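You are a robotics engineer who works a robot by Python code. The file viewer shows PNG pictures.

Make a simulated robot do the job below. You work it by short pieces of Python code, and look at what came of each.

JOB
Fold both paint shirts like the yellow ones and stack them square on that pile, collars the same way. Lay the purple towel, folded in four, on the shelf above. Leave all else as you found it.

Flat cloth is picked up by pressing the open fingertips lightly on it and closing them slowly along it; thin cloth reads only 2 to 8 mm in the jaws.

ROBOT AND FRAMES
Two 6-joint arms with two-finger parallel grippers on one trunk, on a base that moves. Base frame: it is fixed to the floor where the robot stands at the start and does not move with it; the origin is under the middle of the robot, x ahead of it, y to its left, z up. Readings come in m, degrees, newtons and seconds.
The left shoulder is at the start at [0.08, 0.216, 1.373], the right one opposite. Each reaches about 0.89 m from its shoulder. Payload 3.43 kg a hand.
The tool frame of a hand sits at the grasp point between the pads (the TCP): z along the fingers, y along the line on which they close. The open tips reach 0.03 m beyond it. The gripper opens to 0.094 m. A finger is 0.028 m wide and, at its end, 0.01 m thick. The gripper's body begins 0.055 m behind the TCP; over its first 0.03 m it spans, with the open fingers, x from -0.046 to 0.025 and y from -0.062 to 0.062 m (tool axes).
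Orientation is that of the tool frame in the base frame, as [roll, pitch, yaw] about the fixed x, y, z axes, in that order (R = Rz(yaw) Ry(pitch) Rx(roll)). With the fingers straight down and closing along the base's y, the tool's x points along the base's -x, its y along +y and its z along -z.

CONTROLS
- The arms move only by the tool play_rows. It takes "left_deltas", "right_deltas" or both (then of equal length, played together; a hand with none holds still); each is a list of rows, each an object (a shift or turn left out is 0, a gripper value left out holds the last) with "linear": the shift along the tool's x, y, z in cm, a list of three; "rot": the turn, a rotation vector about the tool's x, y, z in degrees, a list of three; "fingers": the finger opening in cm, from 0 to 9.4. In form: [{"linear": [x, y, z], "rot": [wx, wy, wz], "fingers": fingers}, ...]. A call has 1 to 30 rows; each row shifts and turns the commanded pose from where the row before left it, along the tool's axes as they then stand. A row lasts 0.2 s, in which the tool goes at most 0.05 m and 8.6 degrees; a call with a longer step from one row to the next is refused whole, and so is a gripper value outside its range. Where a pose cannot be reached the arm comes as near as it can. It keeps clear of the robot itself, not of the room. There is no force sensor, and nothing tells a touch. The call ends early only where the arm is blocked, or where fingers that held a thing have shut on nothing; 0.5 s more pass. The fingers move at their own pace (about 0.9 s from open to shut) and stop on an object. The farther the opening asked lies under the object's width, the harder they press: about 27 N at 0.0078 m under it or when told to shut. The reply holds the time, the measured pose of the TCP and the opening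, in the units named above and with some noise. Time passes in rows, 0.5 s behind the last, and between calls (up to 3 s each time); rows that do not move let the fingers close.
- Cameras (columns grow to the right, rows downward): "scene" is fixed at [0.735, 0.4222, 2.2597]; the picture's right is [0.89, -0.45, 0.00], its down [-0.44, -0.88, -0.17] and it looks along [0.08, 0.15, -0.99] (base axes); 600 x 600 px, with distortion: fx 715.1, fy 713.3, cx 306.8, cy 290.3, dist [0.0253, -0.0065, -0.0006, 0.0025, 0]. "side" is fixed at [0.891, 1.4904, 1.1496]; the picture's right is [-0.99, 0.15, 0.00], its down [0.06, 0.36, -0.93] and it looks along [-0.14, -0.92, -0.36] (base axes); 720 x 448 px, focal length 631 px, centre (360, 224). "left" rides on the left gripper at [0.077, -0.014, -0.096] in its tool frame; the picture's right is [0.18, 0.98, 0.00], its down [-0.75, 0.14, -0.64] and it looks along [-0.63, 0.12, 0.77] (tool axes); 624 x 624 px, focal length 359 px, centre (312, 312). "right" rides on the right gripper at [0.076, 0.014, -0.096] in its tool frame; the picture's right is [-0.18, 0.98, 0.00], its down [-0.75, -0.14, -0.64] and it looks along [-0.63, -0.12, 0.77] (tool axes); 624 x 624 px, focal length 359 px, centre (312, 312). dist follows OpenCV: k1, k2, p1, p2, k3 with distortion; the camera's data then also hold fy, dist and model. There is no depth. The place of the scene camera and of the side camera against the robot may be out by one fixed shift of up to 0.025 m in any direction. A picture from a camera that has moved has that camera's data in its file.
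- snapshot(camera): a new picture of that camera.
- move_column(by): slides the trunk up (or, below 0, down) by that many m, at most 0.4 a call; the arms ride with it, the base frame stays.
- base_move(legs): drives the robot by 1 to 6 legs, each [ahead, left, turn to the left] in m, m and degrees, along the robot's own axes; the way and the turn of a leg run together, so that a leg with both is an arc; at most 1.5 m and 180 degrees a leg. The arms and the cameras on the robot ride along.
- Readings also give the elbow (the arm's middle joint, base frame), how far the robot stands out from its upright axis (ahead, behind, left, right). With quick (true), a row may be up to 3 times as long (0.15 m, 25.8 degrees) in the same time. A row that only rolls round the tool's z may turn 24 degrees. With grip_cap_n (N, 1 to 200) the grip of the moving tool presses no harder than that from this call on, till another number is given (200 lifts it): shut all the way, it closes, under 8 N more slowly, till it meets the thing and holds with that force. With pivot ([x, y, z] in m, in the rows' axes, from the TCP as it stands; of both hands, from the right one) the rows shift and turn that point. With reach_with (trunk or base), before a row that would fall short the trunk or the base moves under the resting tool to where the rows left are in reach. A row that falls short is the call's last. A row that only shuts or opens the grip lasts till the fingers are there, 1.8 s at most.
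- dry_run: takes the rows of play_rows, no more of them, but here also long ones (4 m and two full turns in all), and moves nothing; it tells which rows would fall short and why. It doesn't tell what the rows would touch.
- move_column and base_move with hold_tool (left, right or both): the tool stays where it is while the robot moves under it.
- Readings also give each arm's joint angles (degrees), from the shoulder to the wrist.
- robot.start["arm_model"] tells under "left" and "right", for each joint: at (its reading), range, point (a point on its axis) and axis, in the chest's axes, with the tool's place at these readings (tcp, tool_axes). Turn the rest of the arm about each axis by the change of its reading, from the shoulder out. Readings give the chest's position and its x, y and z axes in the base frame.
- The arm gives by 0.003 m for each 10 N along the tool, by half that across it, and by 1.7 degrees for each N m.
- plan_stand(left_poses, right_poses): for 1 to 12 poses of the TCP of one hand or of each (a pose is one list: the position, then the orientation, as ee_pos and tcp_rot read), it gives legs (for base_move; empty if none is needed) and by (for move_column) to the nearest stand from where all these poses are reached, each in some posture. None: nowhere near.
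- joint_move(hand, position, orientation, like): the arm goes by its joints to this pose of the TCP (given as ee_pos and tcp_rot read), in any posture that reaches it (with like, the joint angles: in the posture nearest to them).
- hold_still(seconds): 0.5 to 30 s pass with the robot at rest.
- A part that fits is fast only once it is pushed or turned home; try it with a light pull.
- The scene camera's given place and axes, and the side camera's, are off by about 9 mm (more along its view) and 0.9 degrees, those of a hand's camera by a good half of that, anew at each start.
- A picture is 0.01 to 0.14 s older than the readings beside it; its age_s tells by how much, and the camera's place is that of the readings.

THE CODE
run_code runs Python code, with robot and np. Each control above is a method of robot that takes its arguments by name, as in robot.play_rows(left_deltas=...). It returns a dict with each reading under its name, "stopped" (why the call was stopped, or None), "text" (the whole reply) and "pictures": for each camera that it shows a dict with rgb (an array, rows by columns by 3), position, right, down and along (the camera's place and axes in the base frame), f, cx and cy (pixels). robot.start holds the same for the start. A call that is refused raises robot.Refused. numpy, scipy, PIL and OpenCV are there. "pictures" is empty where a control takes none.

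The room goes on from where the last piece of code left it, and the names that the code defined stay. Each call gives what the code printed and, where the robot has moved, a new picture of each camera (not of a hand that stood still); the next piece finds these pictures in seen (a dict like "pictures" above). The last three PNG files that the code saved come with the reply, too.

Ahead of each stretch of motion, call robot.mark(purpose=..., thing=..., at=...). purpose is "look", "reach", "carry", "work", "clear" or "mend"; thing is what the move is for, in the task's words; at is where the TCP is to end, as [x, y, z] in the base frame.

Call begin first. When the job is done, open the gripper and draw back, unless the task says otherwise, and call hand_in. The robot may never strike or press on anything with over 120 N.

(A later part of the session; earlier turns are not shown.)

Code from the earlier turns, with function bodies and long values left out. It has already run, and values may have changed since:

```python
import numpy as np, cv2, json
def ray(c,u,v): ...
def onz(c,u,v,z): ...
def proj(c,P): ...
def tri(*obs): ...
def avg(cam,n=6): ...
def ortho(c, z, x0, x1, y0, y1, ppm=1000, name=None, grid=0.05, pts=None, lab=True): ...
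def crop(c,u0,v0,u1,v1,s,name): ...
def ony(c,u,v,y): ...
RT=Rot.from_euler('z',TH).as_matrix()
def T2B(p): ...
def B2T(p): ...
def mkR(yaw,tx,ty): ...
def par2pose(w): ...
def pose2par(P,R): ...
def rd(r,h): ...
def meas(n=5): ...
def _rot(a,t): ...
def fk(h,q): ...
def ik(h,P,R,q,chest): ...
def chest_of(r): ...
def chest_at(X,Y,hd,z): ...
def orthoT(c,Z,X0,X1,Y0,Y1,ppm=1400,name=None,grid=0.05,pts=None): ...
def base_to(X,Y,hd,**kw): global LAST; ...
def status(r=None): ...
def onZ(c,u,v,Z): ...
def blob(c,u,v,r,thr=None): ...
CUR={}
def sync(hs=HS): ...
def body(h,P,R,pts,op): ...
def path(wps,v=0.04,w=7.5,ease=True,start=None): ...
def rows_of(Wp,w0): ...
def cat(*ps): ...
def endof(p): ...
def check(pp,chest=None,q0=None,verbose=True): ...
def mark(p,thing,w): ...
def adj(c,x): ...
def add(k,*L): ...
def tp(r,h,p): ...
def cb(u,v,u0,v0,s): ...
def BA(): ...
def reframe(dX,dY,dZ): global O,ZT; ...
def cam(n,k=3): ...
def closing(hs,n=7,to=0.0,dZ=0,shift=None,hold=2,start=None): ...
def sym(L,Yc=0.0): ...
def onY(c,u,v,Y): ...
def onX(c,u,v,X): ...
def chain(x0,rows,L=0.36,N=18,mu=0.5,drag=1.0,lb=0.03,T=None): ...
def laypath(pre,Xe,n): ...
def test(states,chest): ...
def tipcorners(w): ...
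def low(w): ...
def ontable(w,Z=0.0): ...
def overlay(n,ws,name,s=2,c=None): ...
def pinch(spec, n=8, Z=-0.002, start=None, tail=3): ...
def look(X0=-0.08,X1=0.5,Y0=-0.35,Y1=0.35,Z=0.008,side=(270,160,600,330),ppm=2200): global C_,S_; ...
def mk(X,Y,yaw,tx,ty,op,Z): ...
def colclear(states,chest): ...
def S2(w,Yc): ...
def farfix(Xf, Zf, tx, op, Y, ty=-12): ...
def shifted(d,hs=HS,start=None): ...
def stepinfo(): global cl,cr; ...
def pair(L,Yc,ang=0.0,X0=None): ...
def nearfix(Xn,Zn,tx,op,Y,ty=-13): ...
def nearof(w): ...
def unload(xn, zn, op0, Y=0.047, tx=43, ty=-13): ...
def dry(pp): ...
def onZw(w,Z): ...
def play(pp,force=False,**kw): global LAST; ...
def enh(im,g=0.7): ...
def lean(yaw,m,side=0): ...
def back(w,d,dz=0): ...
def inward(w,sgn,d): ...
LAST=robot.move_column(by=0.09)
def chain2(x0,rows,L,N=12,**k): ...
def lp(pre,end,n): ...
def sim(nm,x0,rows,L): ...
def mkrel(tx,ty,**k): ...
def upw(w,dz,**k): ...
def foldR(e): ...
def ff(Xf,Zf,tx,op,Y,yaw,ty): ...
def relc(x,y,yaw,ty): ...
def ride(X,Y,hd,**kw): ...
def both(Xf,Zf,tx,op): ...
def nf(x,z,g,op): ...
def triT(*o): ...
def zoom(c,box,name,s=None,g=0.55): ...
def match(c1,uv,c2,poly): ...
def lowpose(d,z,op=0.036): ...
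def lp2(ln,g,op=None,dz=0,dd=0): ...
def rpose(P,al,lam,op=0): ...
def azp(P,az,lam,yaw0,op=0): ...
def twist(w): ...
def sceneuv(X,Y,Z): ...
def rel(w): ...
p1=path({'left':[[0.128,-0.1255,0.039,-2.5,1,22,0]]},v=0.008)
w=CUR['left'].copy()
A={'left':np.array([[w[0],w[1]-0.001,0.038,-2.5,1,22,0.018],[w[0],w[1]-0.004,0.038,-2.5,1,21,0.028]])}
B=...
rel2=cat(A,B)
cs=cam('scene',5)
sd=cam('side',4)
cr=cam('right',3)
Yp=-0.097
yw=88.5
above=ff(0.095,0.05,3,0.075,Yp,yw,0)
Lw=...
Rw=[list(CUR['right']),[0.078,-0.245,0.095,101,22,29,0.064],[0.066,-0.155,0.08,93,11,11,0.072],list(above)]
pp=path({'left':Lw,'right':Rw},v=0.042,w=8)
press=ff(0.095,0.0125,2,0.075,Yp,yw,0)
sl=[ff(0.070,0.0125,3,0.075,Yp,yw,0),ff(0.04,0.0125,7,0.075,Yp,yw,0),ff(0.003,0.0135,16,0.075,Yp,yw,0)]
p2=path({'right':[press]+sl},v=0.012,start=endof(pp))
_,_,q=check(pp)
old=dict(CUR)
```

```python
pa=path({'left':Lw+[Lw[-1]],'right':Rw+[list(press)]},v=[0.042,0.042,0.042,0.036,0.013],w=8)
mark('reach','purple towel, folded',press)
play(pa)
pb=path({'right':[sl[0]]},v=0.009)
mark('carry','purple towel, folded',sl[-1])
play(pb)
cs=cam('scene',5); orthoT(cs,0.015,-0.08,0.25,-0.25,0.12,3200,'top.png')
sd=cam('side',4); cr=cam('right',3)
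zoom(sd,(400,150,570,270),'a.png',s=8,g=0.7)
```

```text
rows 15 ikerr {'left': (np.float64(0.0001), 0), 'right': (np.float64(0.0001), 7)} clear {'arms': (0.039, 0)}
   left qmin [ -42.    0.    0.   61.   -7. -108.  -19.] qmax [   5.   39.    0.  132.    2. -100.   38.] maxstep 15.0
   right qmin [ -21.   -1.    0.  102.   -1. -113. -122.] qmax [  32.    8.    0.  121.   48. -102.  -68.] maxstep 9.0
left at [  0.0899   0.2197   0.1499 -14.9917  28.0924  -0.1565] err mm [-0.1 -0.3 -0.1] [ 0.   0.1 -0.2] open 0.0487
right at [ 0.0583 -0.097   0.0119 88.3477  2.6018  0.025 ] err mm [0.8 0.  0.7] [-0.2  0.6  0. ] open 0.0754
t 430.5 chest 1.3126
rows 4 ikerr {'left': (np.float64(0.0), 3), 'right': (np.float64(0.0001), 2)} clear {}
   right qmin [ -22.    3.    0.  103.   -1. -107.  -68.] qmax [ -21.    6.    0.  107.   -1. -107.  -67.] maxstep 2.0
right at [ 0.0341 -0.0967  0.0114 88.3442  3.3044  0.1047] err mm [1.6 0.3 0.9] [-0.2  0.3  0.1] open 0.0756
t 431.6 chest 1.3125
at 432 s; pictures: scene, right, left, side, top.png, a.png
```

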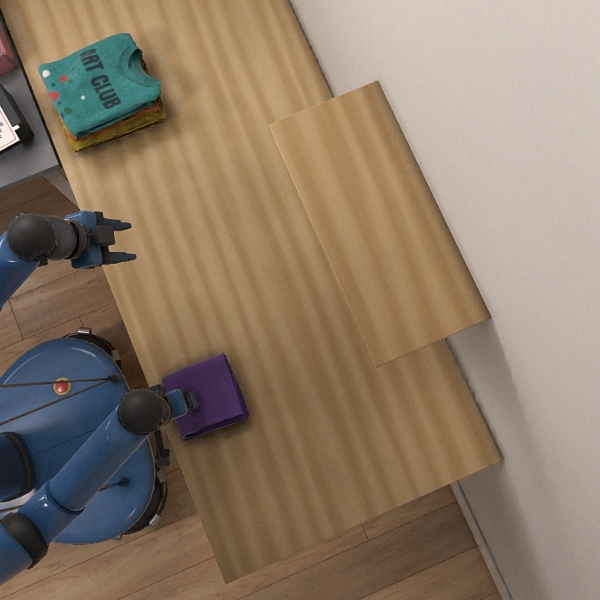

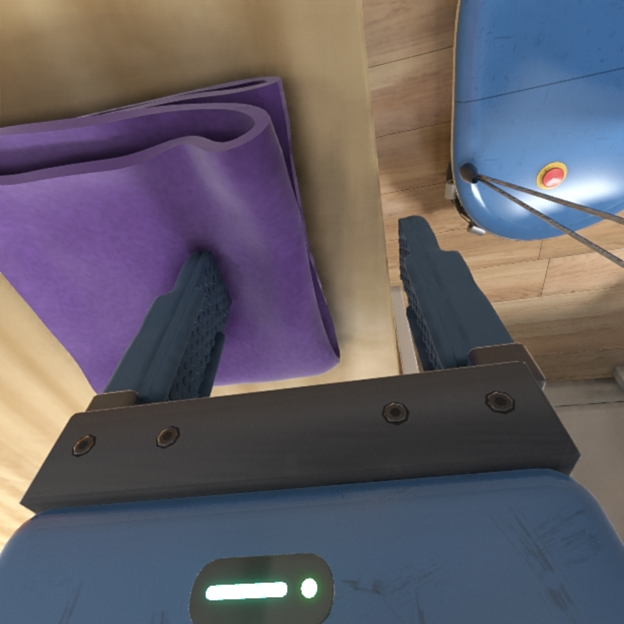

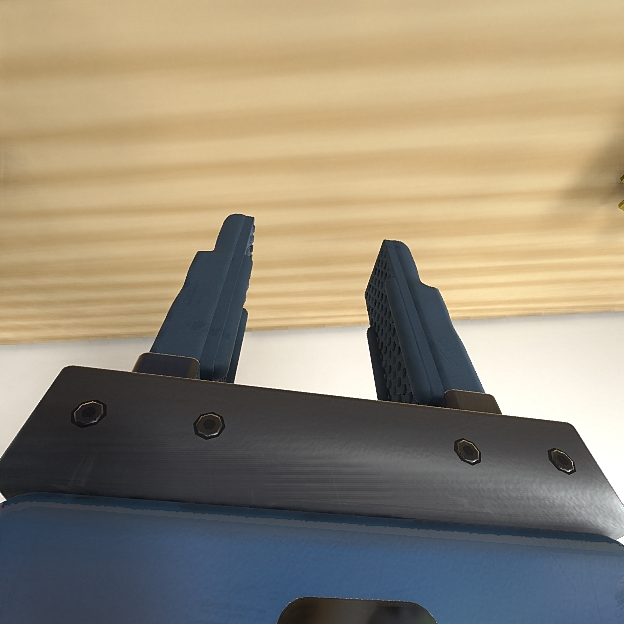

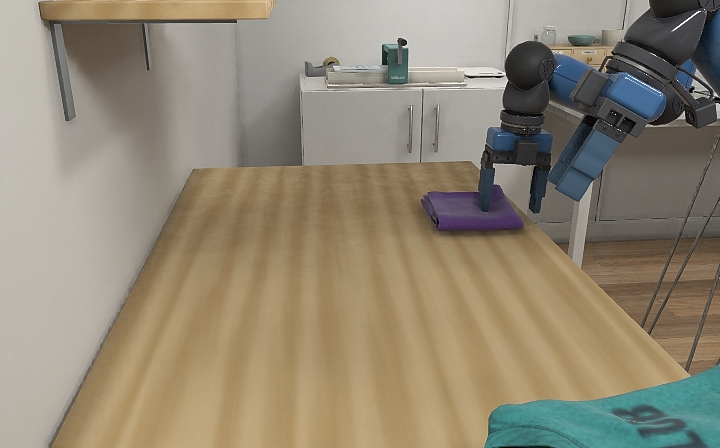

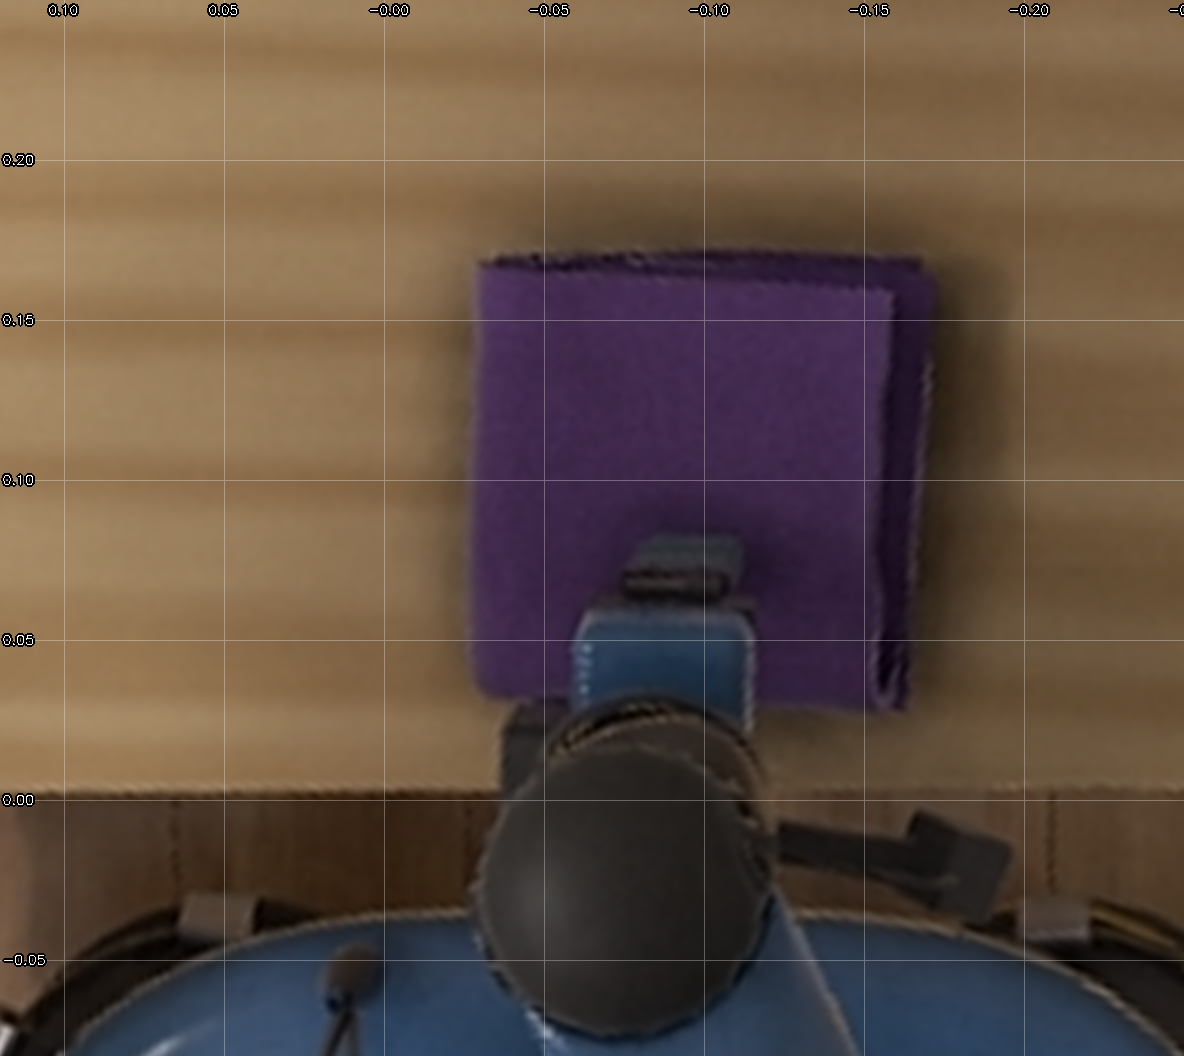

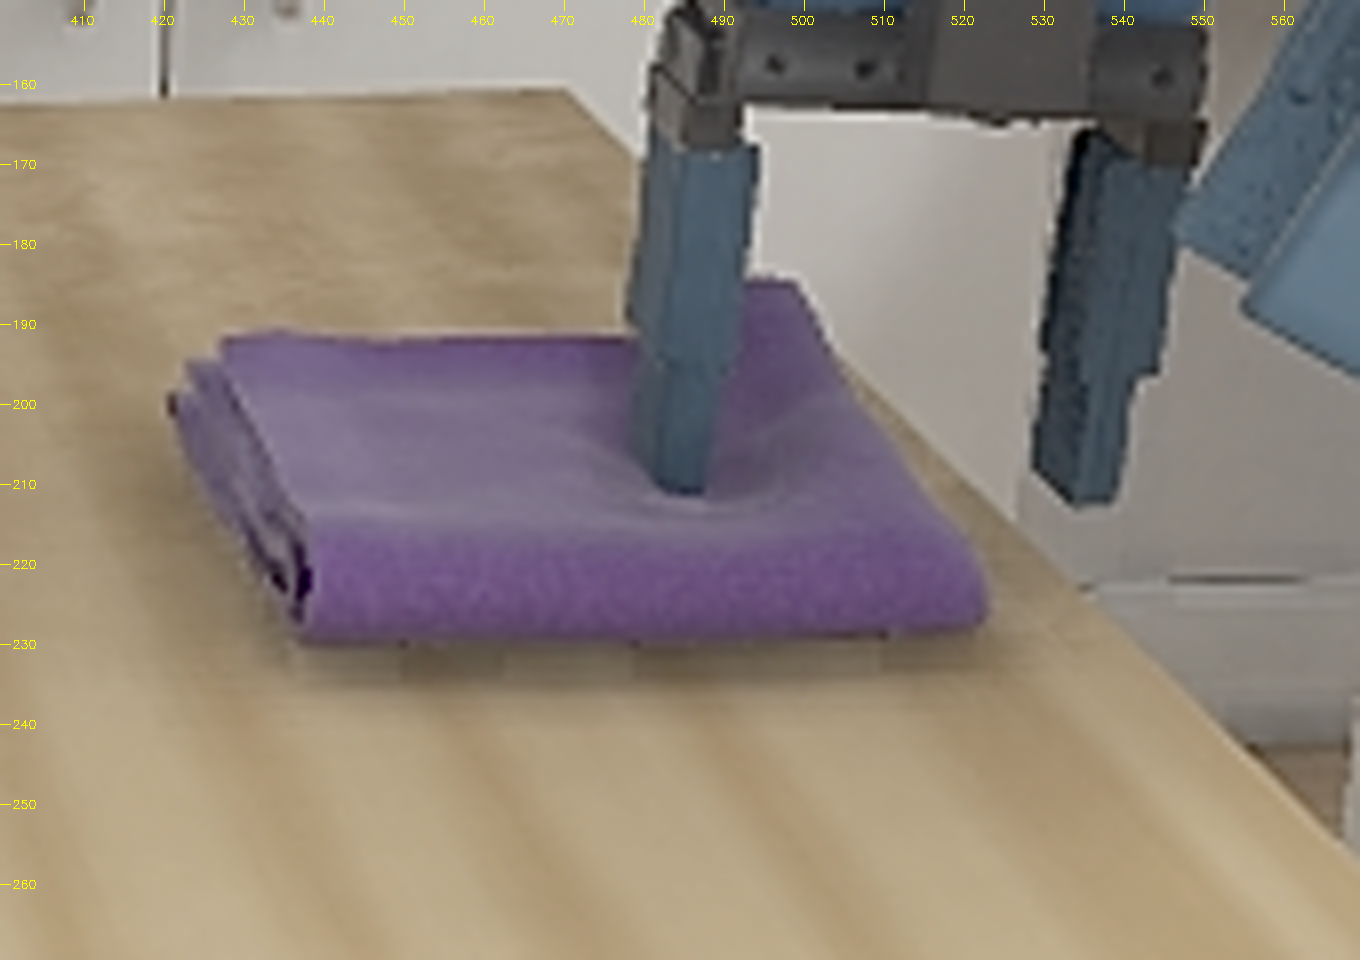

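```python
def ff2(Xf,Yf,Zf,tx,ty,op,yaw):
    # pose from the far finger's pad-tip centre
    w=np.array([0,0,0,yaw,tx,ty,op],float); R=RT.T@mkR(yaw,tx,ty); y=R[:,1]*np.sign(R[0,1]+R[2,1]); w[:3]=np.array([Xf,Yf,Zf])-y*op/2; return w
for ty in (0,8):
    W=[ff2(0.04,Yp,0.0125,7,0,0.075,yw),ff2(0.004,Yp,0.0135,17,ty*0.2,0.075,yw),ff2(0.003,Yp,0.0165,40,ty*0.6,0.07,yw),ff2(0.003,Yp,0.0195,62,ty,0.066,yw)]
    pc=path({'right':W},v=0.013,w=7); check(pc); print(dry(pc)['text'][:200]); print(tipcorners(W[-1]).round(4).tolist())
for w in ([0.30,-0.05,0.47,88.5,62,0,0],[0.53,-0.02,0.47,88.5,50,0,0],[0.53,-0.02,0.47,88.5,62,0,0],[0.475,-0.02,0.373,88.5,60,0,0],[0.475,0.03,0.373,88.5,60,0,0],[0.12,-0.08,0.30,88.5,55,0,0]):
    P,R=par2pose(np.array(w)); q,e,pts=ik('right',P,R,[-20,30,0,100,-10,-90,-80],chest_of(LAST)); print(w,round(e,4),q.round(),B2T(pts[3]).round(2))
```

```text
rows 13 ikerr {'left': (np.float64(0.0), 12), 'right': (np.float64(0.0001), 0)} clear {}
   right qmin [ -55.  -28.    0.  107.  -63. -107.  -66.] qmax [-23.   2.   0. 122.  -1. -54.  -6.] maxstep 11.0
every row is in reach
[[0.0036, -0.084, 0.0207], [0.0074, -0.0842, 0.0277], [0.0033, -0.11, 0.0201], [0.0071, -0.1102, 0.0271], [-0.0283, -0.0823, -0.0393], [-0.032, -0.082, -0.0464], [-0.0286, -0.1082, -0.0399], [-0.0324, -0.108, -0.047]]
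rows 13 ikerr {'left': (np.float64(0.0), 12), 'right': (np.float64(0.0001), 11)} clear {}
   right qmin [ -49.  -30.    0.  108.  -62. -107.  -66.] qmax [-23.   2.   0. 122.  -1. -42.  -4.] maxstep 13.0
every row is in reach
[[0.0027, -0.0842, 0.0222], [0.0065, -0.085, 0.0292], [0.0042, -0.11, 0.0186], [0.008, -0.1107, 0.0256], [-0.0294, -0.0778, -0.0375], [-0.0331, -0.0771, -0.0445], [-0.0279, -0.1035, -0.041], [-0.0317, -0.1028, -0.048]]
[0.3, -0.05, 0.47, 88.5, 62, 0, 0] 0.0001 [-24.  46.   0. 110. -21. -95. -79.] [-0.06 -0.12  0.31]
[0.53, -0.02, 0.47, 88.5, 50, 0, 0] 0.0242 [-18.  95.   0.   5. -16. -52. -67.] [ 0.03 -0.12  0.56]
[0.53, -0.02, 0.47, 88.5, 62, 0, 0] 0.0 [-19.  81.   0.  28. -22. -50. -65.] [ 0.03 -0.12  0.51]
[0.475, -0.02, 0.373, 88.5, 60, 0, 0] 0.0 [-20.  59.   0.  59. -20. -61. -68.] [-0.01 -0.12  0.38]
[0.475, 0.03, 0.373, 88.5, 60, 0, 0] 0.0 [-24.  63.   0.  50. -25. -58. -62.] [-0.01 -0.1   0.4 ]
[0.12, -0.08, 0.3, 88.5, 55, 0, 0] 0.0001 [-32.   9.   0. 140. -26. -98. -72.] [-0.24 -0.18  0.18]
at 432 s; pictures: scene, side
```

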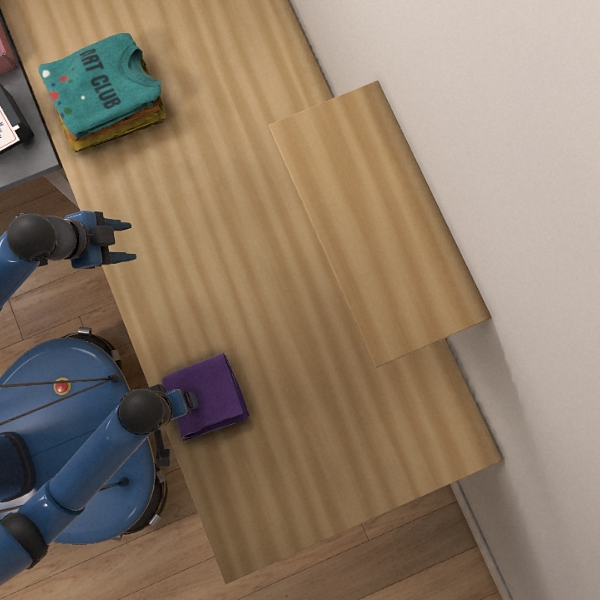

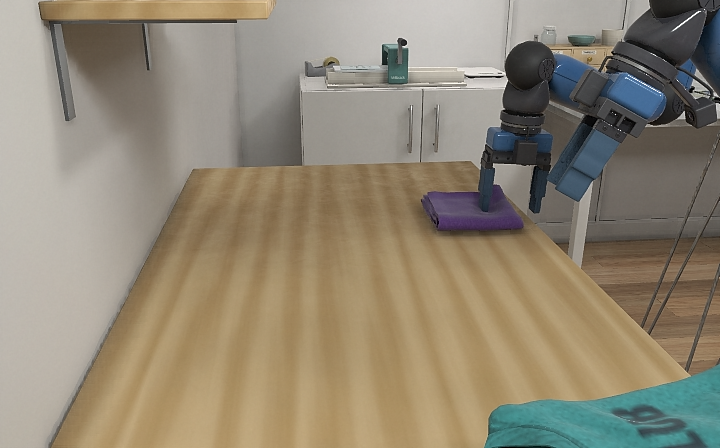

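```python
ty=4
W=[ff2(0.04,Yp,0.0125,7,0,0.075,yw),ff2(0.004,Yp,0.0135,17,ty*0.2,0.075,yw),ff2(0.003,Yp,0.0165,40,ty*0.6,0.07,yw),ff2(0.003,Yp,0.0195,61,ty,0.062,yw)]
pc=path({'right':W},v=0.013,w=7)
mark('reach','purple towel, folded',W[-1])
play(pc)
cs=cam('scene',5); orthoT(cs,0.015,-0.12,0.21,-0.25,0.12,3200,'top.png')
sd=cam('side',4); cr=cam('right',3)
zoom(sd,(450,150,620,270),'a.png',s=8,g=0.7)
```

```text
rows 13 ikerr {'left': (np.float64(0.0), 12), 'right': (np.float64(0.0001), 0)} clear {}
   right qmin [ -52.  -29.    0.  108.  -60. -107.  -66.] qmax [-23.   2.   0. 122.  -1. -49.  -7.] maxstep 11.0
right at [-0.0116 -0.0946 -0.0079 88.5448 60.8681  4.0491] err mm [ 0.4  0.5 -0.4] [ 0.  -0.1  0. ] open 0.0636
t 434.5 chest 1.3125
at 434 s; pictures: scene, right, side, top.png, a.png
```

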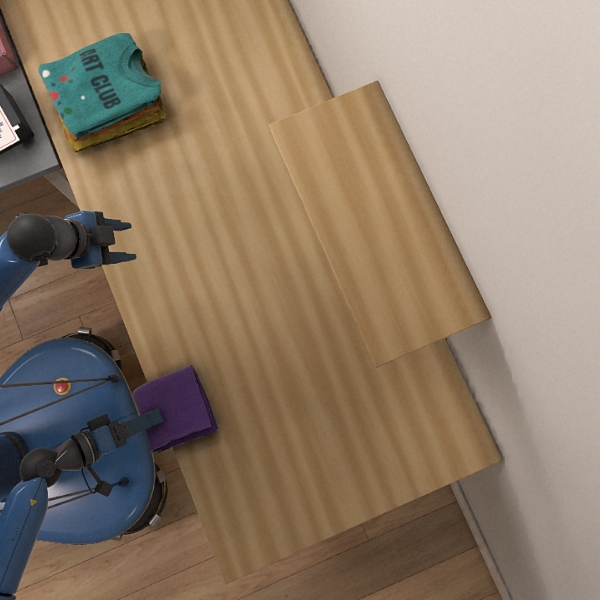

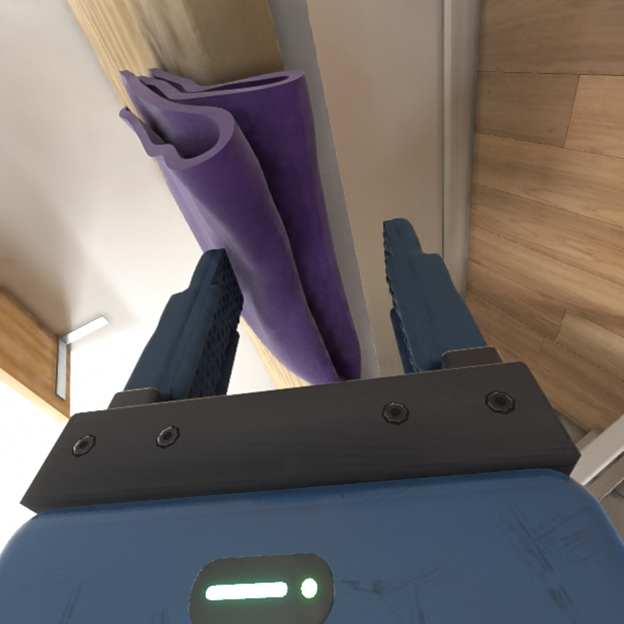

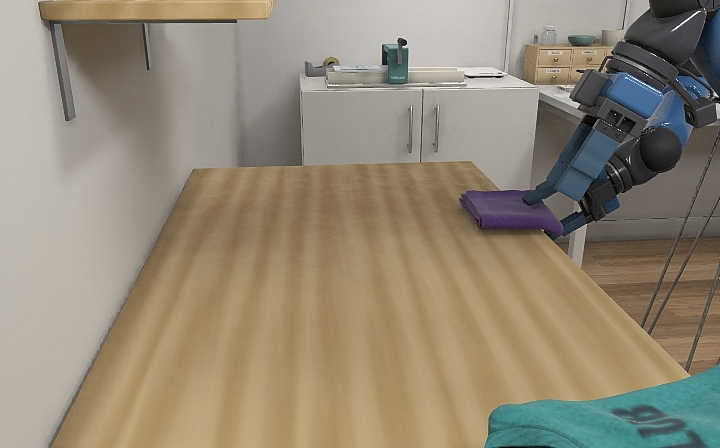

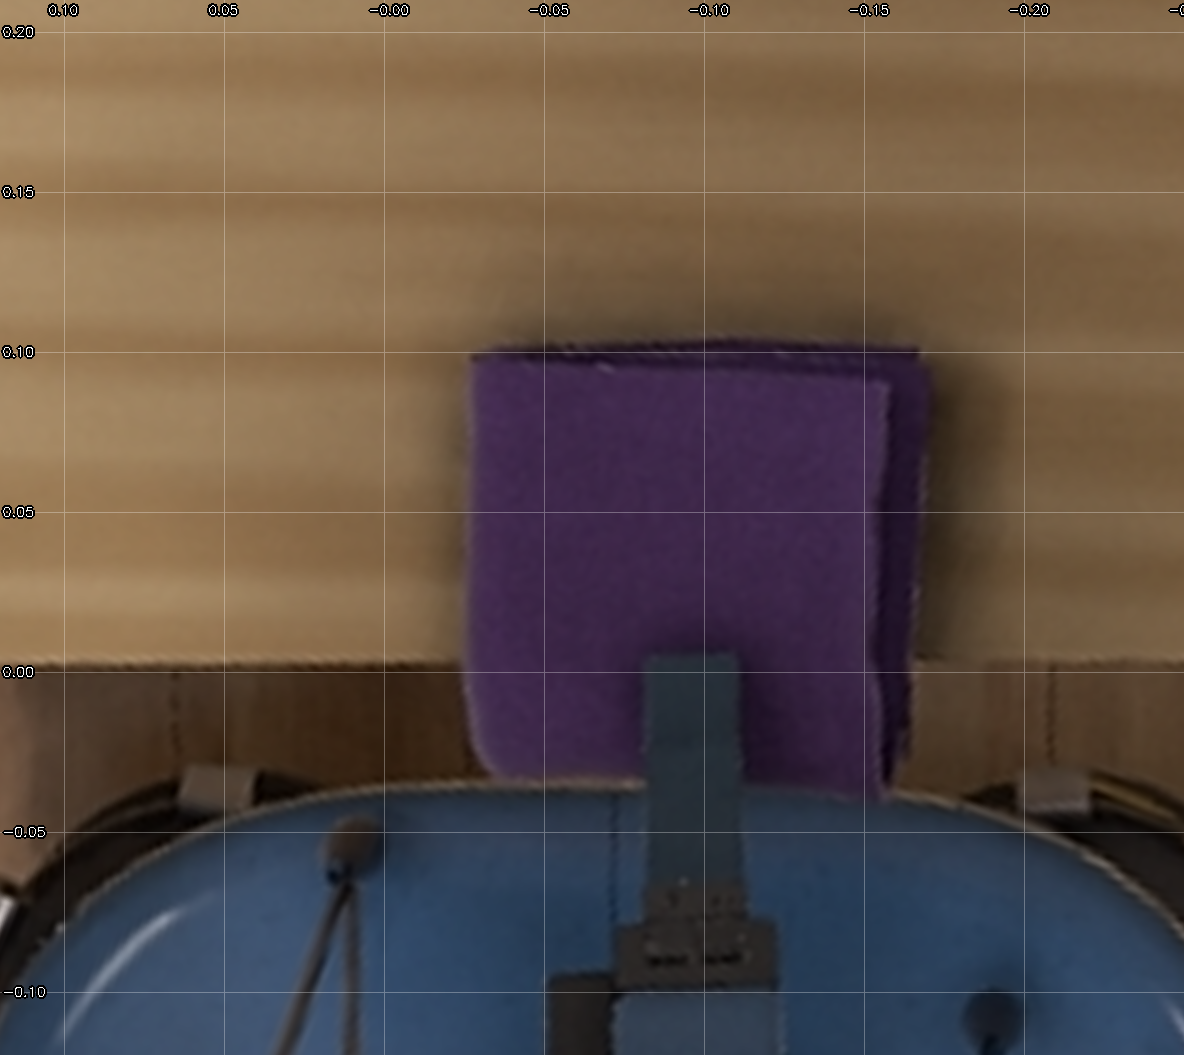

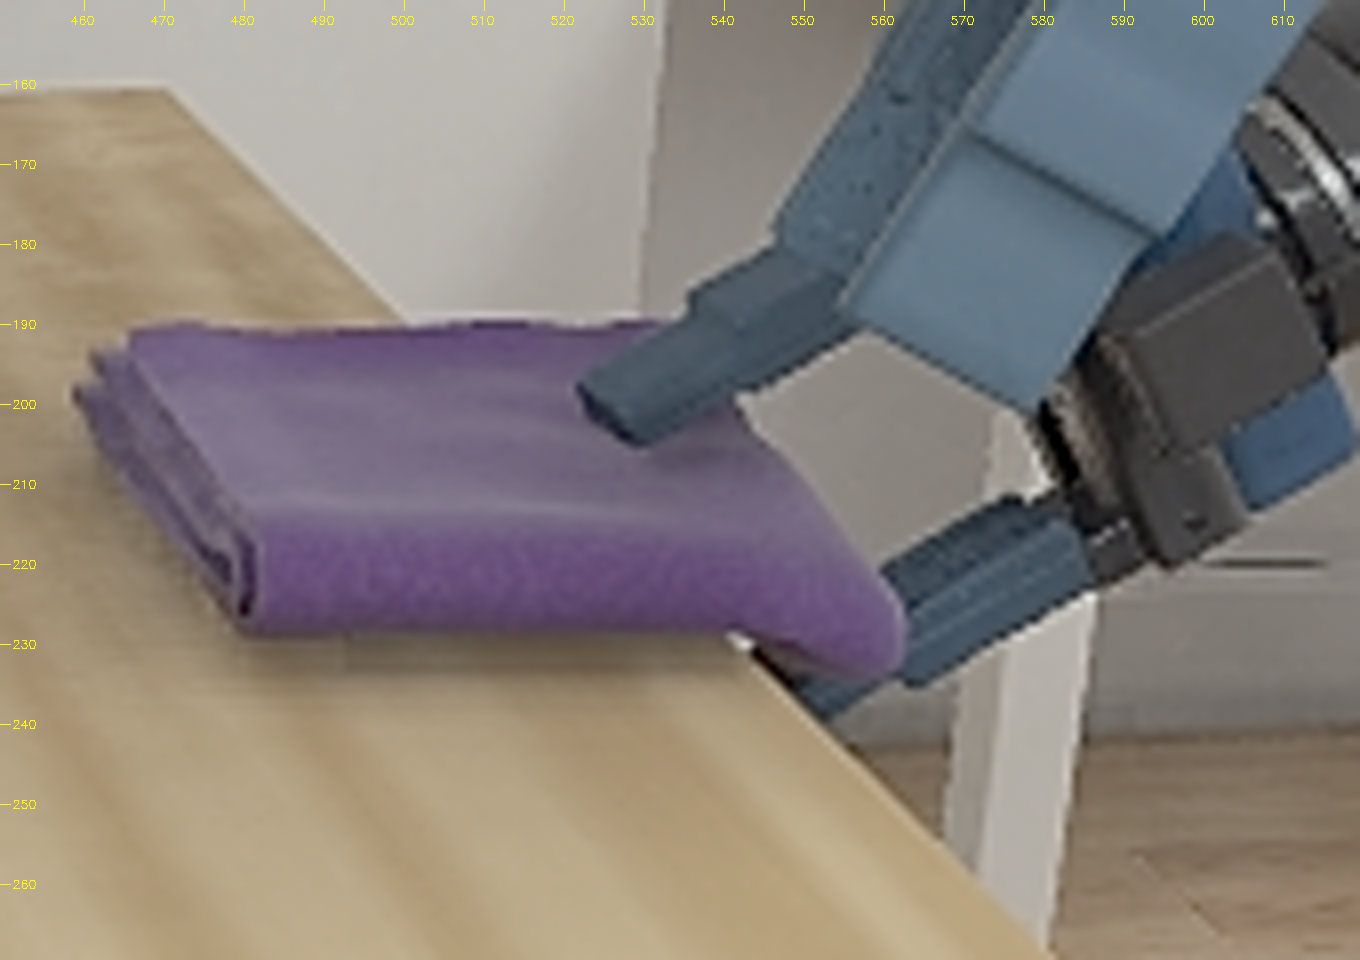

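```python
rows=[]
ops=[0.054,0.046,0.038,0.030,0.022,0.014,0.006,0.0,0.0]
act=[0.058,0.050,0.042,0.034,0.026,0.019,0.013,0.011,0.011]
for i,(o,a_) in enumerate(zip(ops,act)):
    w=ff2(0.003,Yp,0.0195+0.0002*i,61,4,a_,yw); w[6]=o; rows.append(w)
mark('reach','purple towel, folded',rows[-1])
play({'right':np.array(rows)})
sd=cam('side',3); cr=cam('right',2)
zoom(sd,(450,150,620,270),'a.png',s=8,g=0.7)
```

```text
rows 9 ikerr {'left': (np.float64(0.0), 8), 'right': (np.float64(0.0002), 8)} clear {}
   right qmin [-51. -29.   0. 109. -60. -49. -15.] qmax [-48. -29.   0. 113. -56. -48.  -8.] maxstep 1.0
right at [ 0.0006 -0.0961  0.016  88.6556 60.6608  4.164 ] err mm [ 0.3  0.5 -0.3] [ 0.2 -0.3  0.2] open 0.0115
t 436.3 chest 1.3125
at 436 s; pictures: scene, right, side, a.png
```

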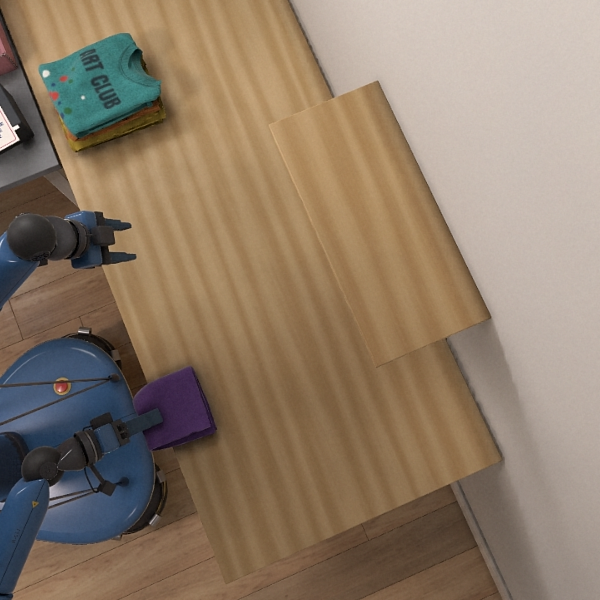

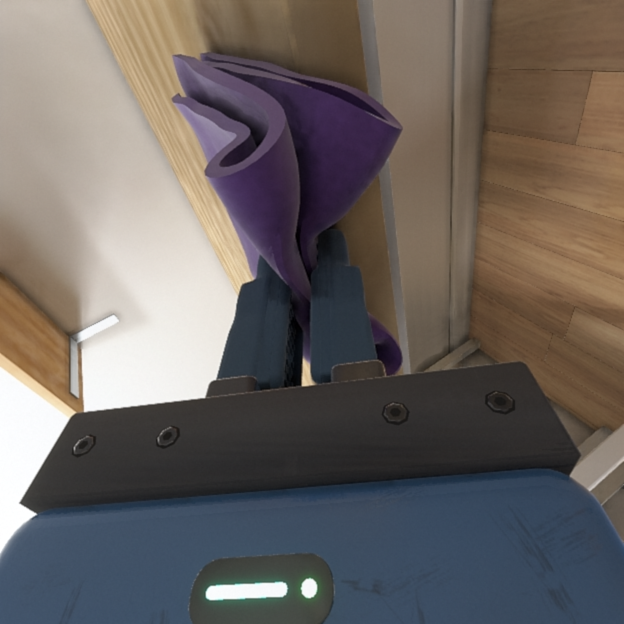

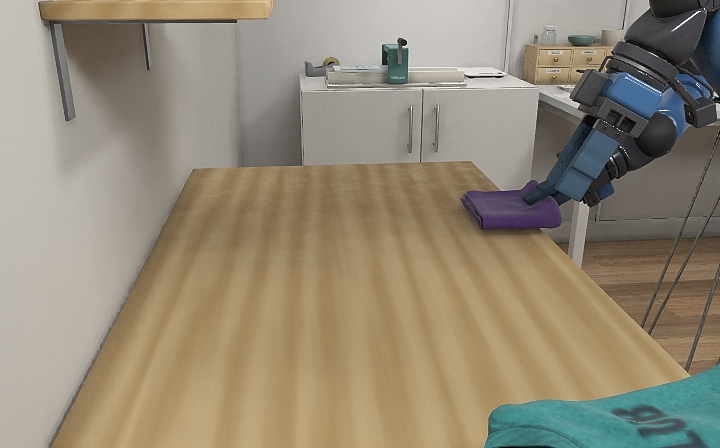

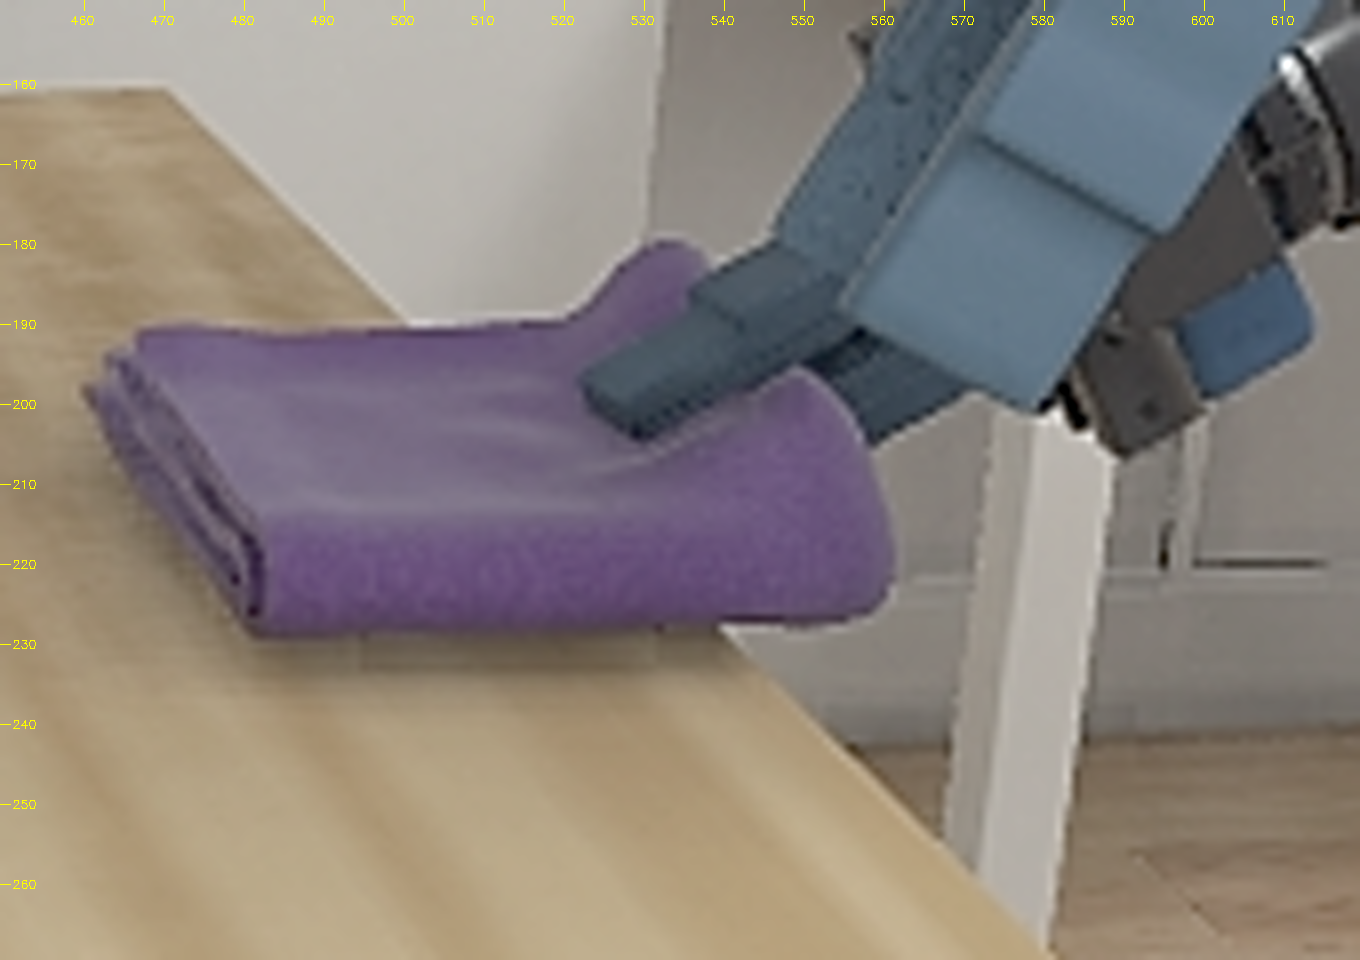

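```python
W=[[0.018,-0.096,0.065,yw,62,4,0],[0.085,-0.088,0.175,yw,64,3,0],[0.19,-0.065,0.35,yw,68,2,0],[0.30,-0.04,0.475,yw,70,0,0]]
pp=path({'right':W},v=[0.022,0.035,0.042,0.04]); check(pp)
mark('carry','purple towel, folded',[0.478,-0.02,0.373,yw,60,0,0])
play(pp)
cs=cam('scene',5); orthoT(cs,0.45,0.2,0.62,-0.25,0.2,2600,'top.png')
cr=cam('right',3); cl=cam('left',2)
zoom(cr,(150,0,550,400),'r.png',s=3,g=0.6)
```

```text
rows 17 ikerr {'left': (np.float64(0.0), 16), 'right': (np.float64(0.0001), 0)} clear {}
   right qmin [-48. -29.   0. 112. -55. -87. -77.] qmax [-26.  42.   0. 135. -25. -48. -17.] maxstep 7.0
rows 17 ikerr {'left': (np.float64(0.0), 16), 'right': (np.float64(0.0001), 0)} clear {}
   right qmin [-48. -29.   0. 112. -55. -87. -77.] qmax [-26.  42.   0. 135. -25. -48. -17.] maxstep 7.0
right at [ 0.3011 -0.0395  0.4752 88.838  70.1048  0.2698] err mm [1.1 0.5 0.2] [0.3 0.1 0.3] open 0.0113
t 440.4 chest 1.3125
at 441 s; pictures: scene, right, side, top.png, r.png
```

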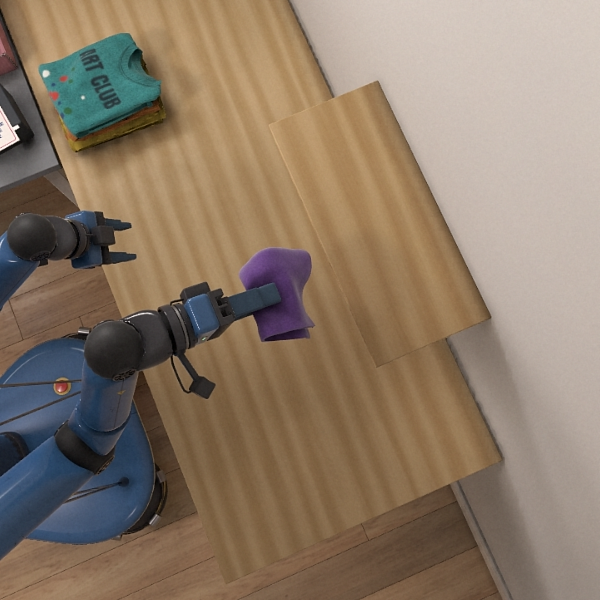

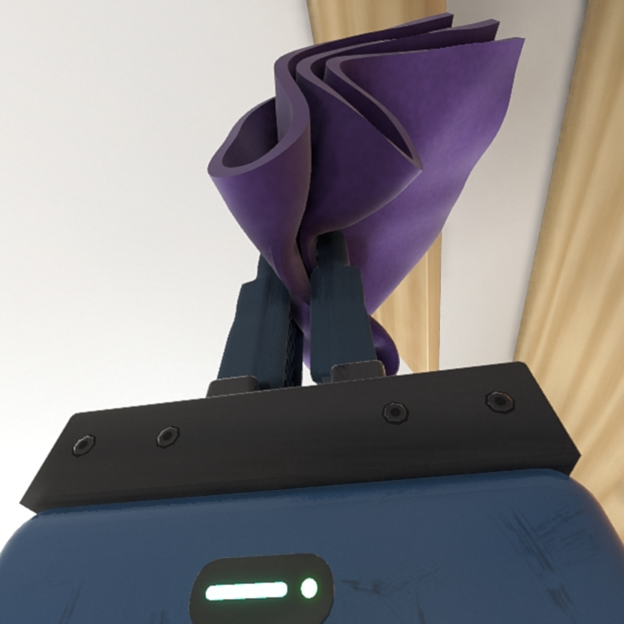

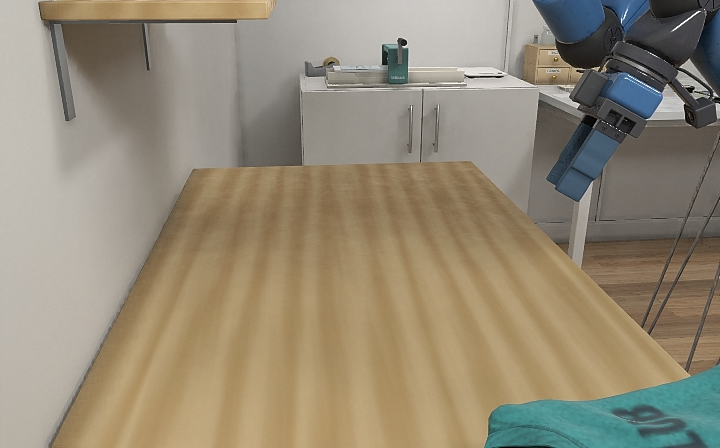

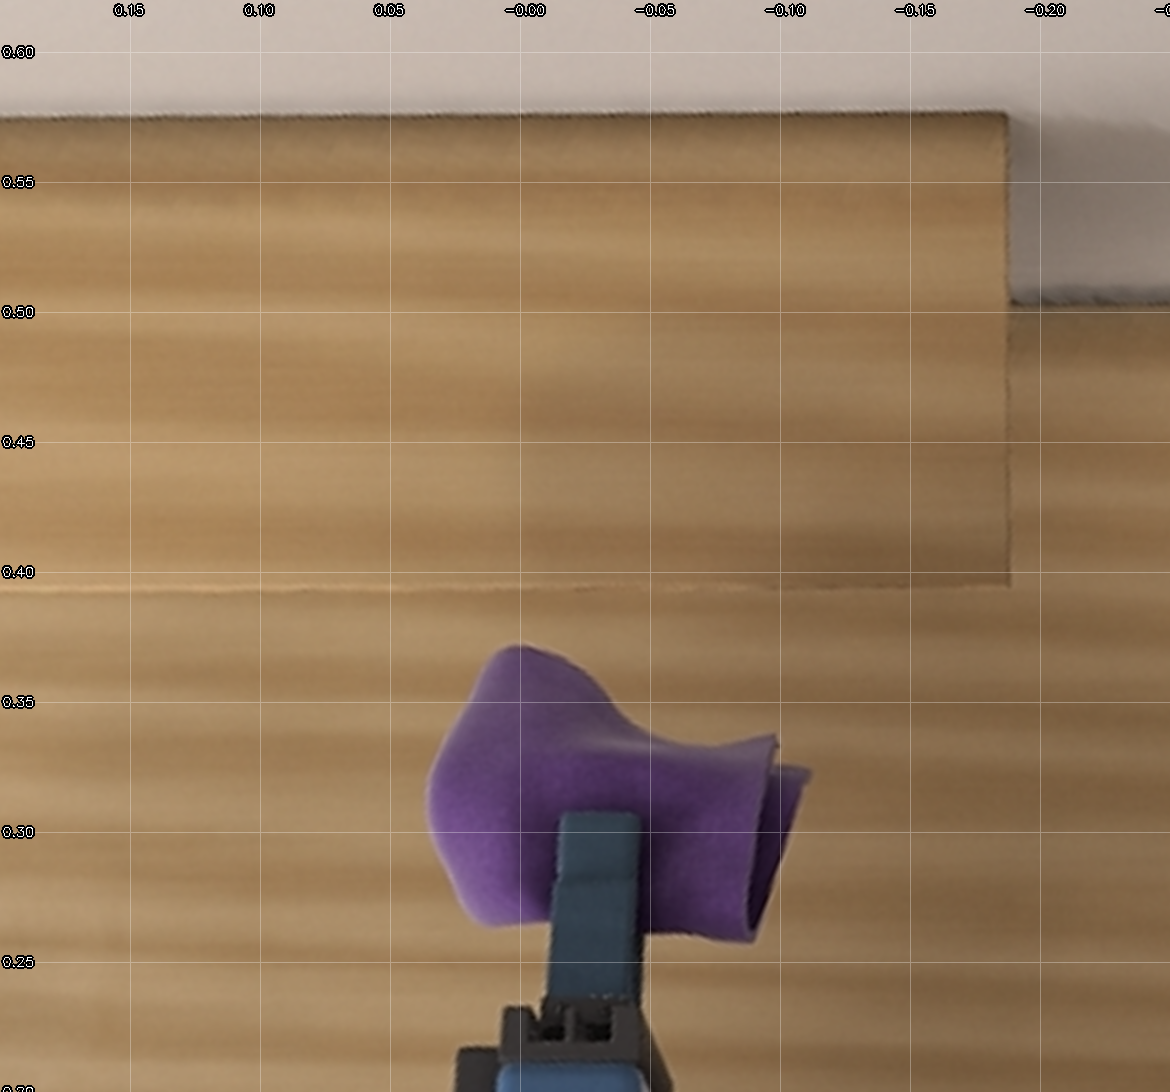

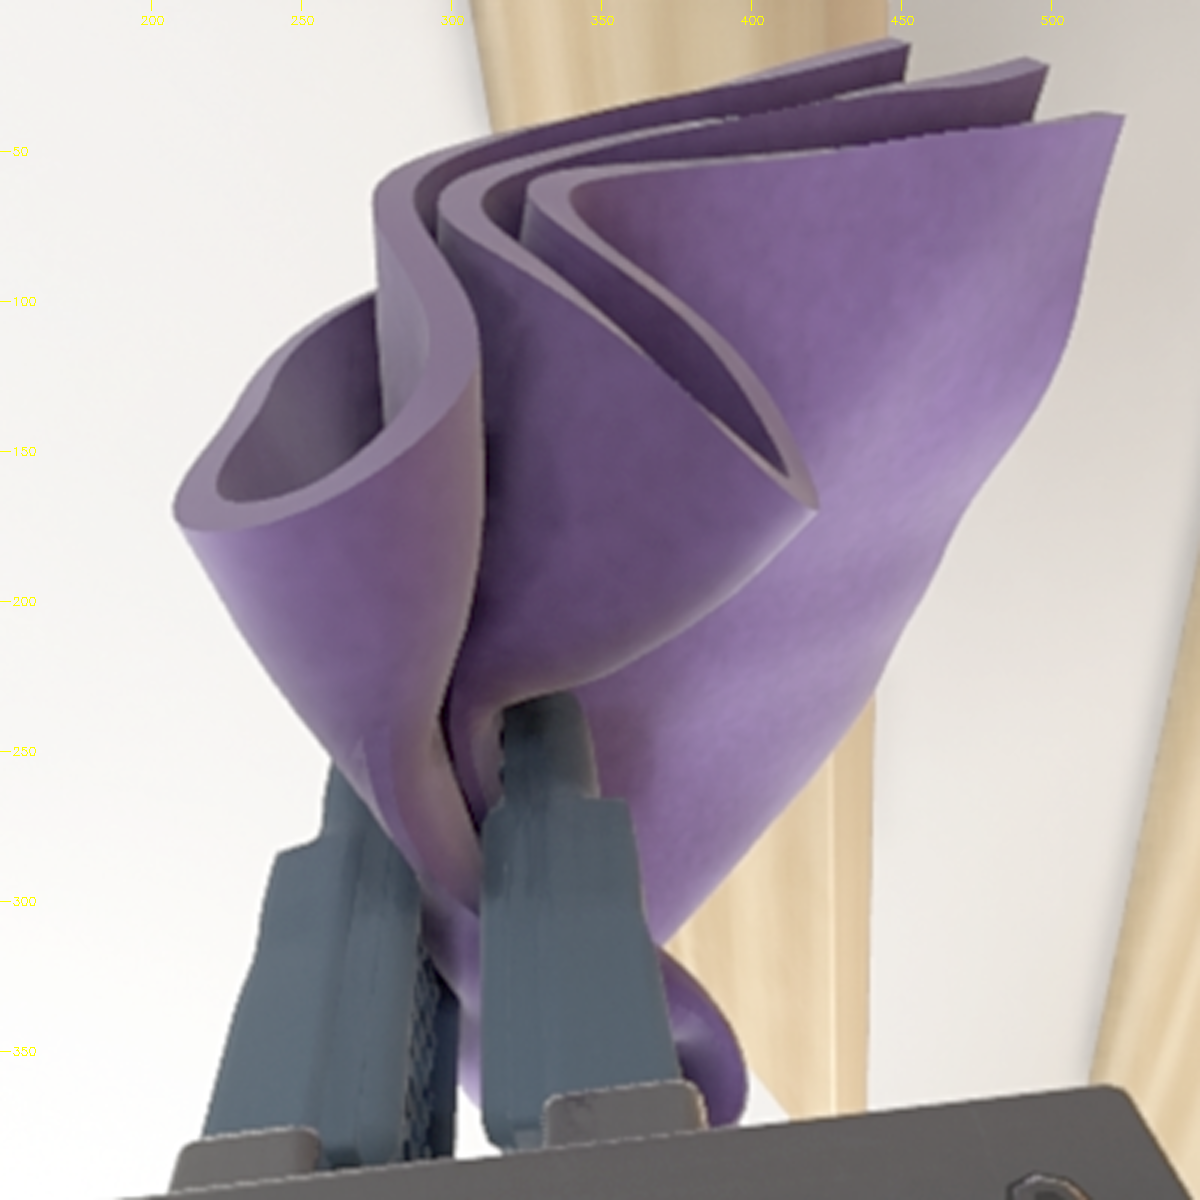

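```python
zoom(cs,(225,230,335,355),'s.png',s=10,g=0.7)
def suv(X,Y,Z): return proj(cs,T2B([X,Y,Z]))[0]
print('3rd layer corner',triT((cs,*suv(0.3225,-0.111,0.45)),(cr,450,14)))
print('near top corner',triT((cs,*suv(0.259,-0.089,0.45)),(cr,213,172)))
for uv in[(450,14),(496,20),(523,38),(505,115),(470,172),(440,232),(372,315),(421,168),(280,65),(335,65)]:
    o,d=ray(cr,*uv); o=B2T(o); d=d@RT; print(uv,[(o+d*t).round(3).tolist() for t in(0.15,0.18,0.21)])
print('left tube end',[onZ(cs,*suv(0.371,0.0,0.45),z).round(3) for z in(0.40,0.42,0.44)])
# shelf top height and edges from the scene and right cameras
print('shelf front edge in right cam',[match(cr,uv,cs,[suv(0.394,-0.18,0.45),suv(0.3935,0.19,0.45)]) for uv in[(427,260),(427,340)]])
```

```text
3rd layer corner (array([ 0.325 , -0.1062,  0.3917]), [0.0006, 0.0006])
near top corner (array([ 0.2602, -0.0956,  0.4998]), [0.0008, 0.0008])
(450, 14) [[0.294, -0.109, 0.414], [0.319, -0.107, 0.396], [0.343, -0.105, 0.379]]
(496, 20) [[0.286, -0.105, 0.404], [0.308, -0.103, 0.384], [0.331, -0.1, 0.365]]
(523, 38) [[0.28, -0.1, 0.398], [0.301, -0.096, 0.378], [0.323, -0.092, 0.357]]
(505, 115) [[0.279, -0.08, 0.403], [0.3, -0.072, 0.383], [0.321, -0.064, 0.363]]
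(470, 172) [[0.281, -0.064, 0.413], [0.302, -0.053, 0.396], [0.324, -0.041, 0.378]]
(440, 232) [[0.279, -0.045, 0.426], [0.301, -0.03, 0.411], [0.322, -0.015, 0.396]]
(372, 315) [[0.277, -0.02, 0.459], [0.298, -0.0, 0.451], [0.319, 0.02, 0.442]]
(421, 168) [[0.292, -0.067, 0.426], [0.315, -0.056, 0.411], [0.339, -0.045, 0.396]]
(280, 65) [[0.318, -0.107, 0.464], [0.347, -0.105, 0.456], [0.376, -0.102, 0.449]]
(335, 65) [[0.312, -0.103, 0.447], [0.339, -0.1, 0.436], [0.367, -0.097, 0.424]]
left tube end [array([0.376, 0.01 , 0.4  ]), array([0.374, 0.006, 0.42 ]), array([0.372, 0.002, 0.44 ])]
shelf front edge in right cam [(array([0.406 , 0.0688, 0.3484]), 0.0013, array([311.5, 222.5])), (array([0.4059, 0.1697, 0.3486]), 0.0012, array([287.4, 168.2]))]
at 441 s; pictures: s.png
```

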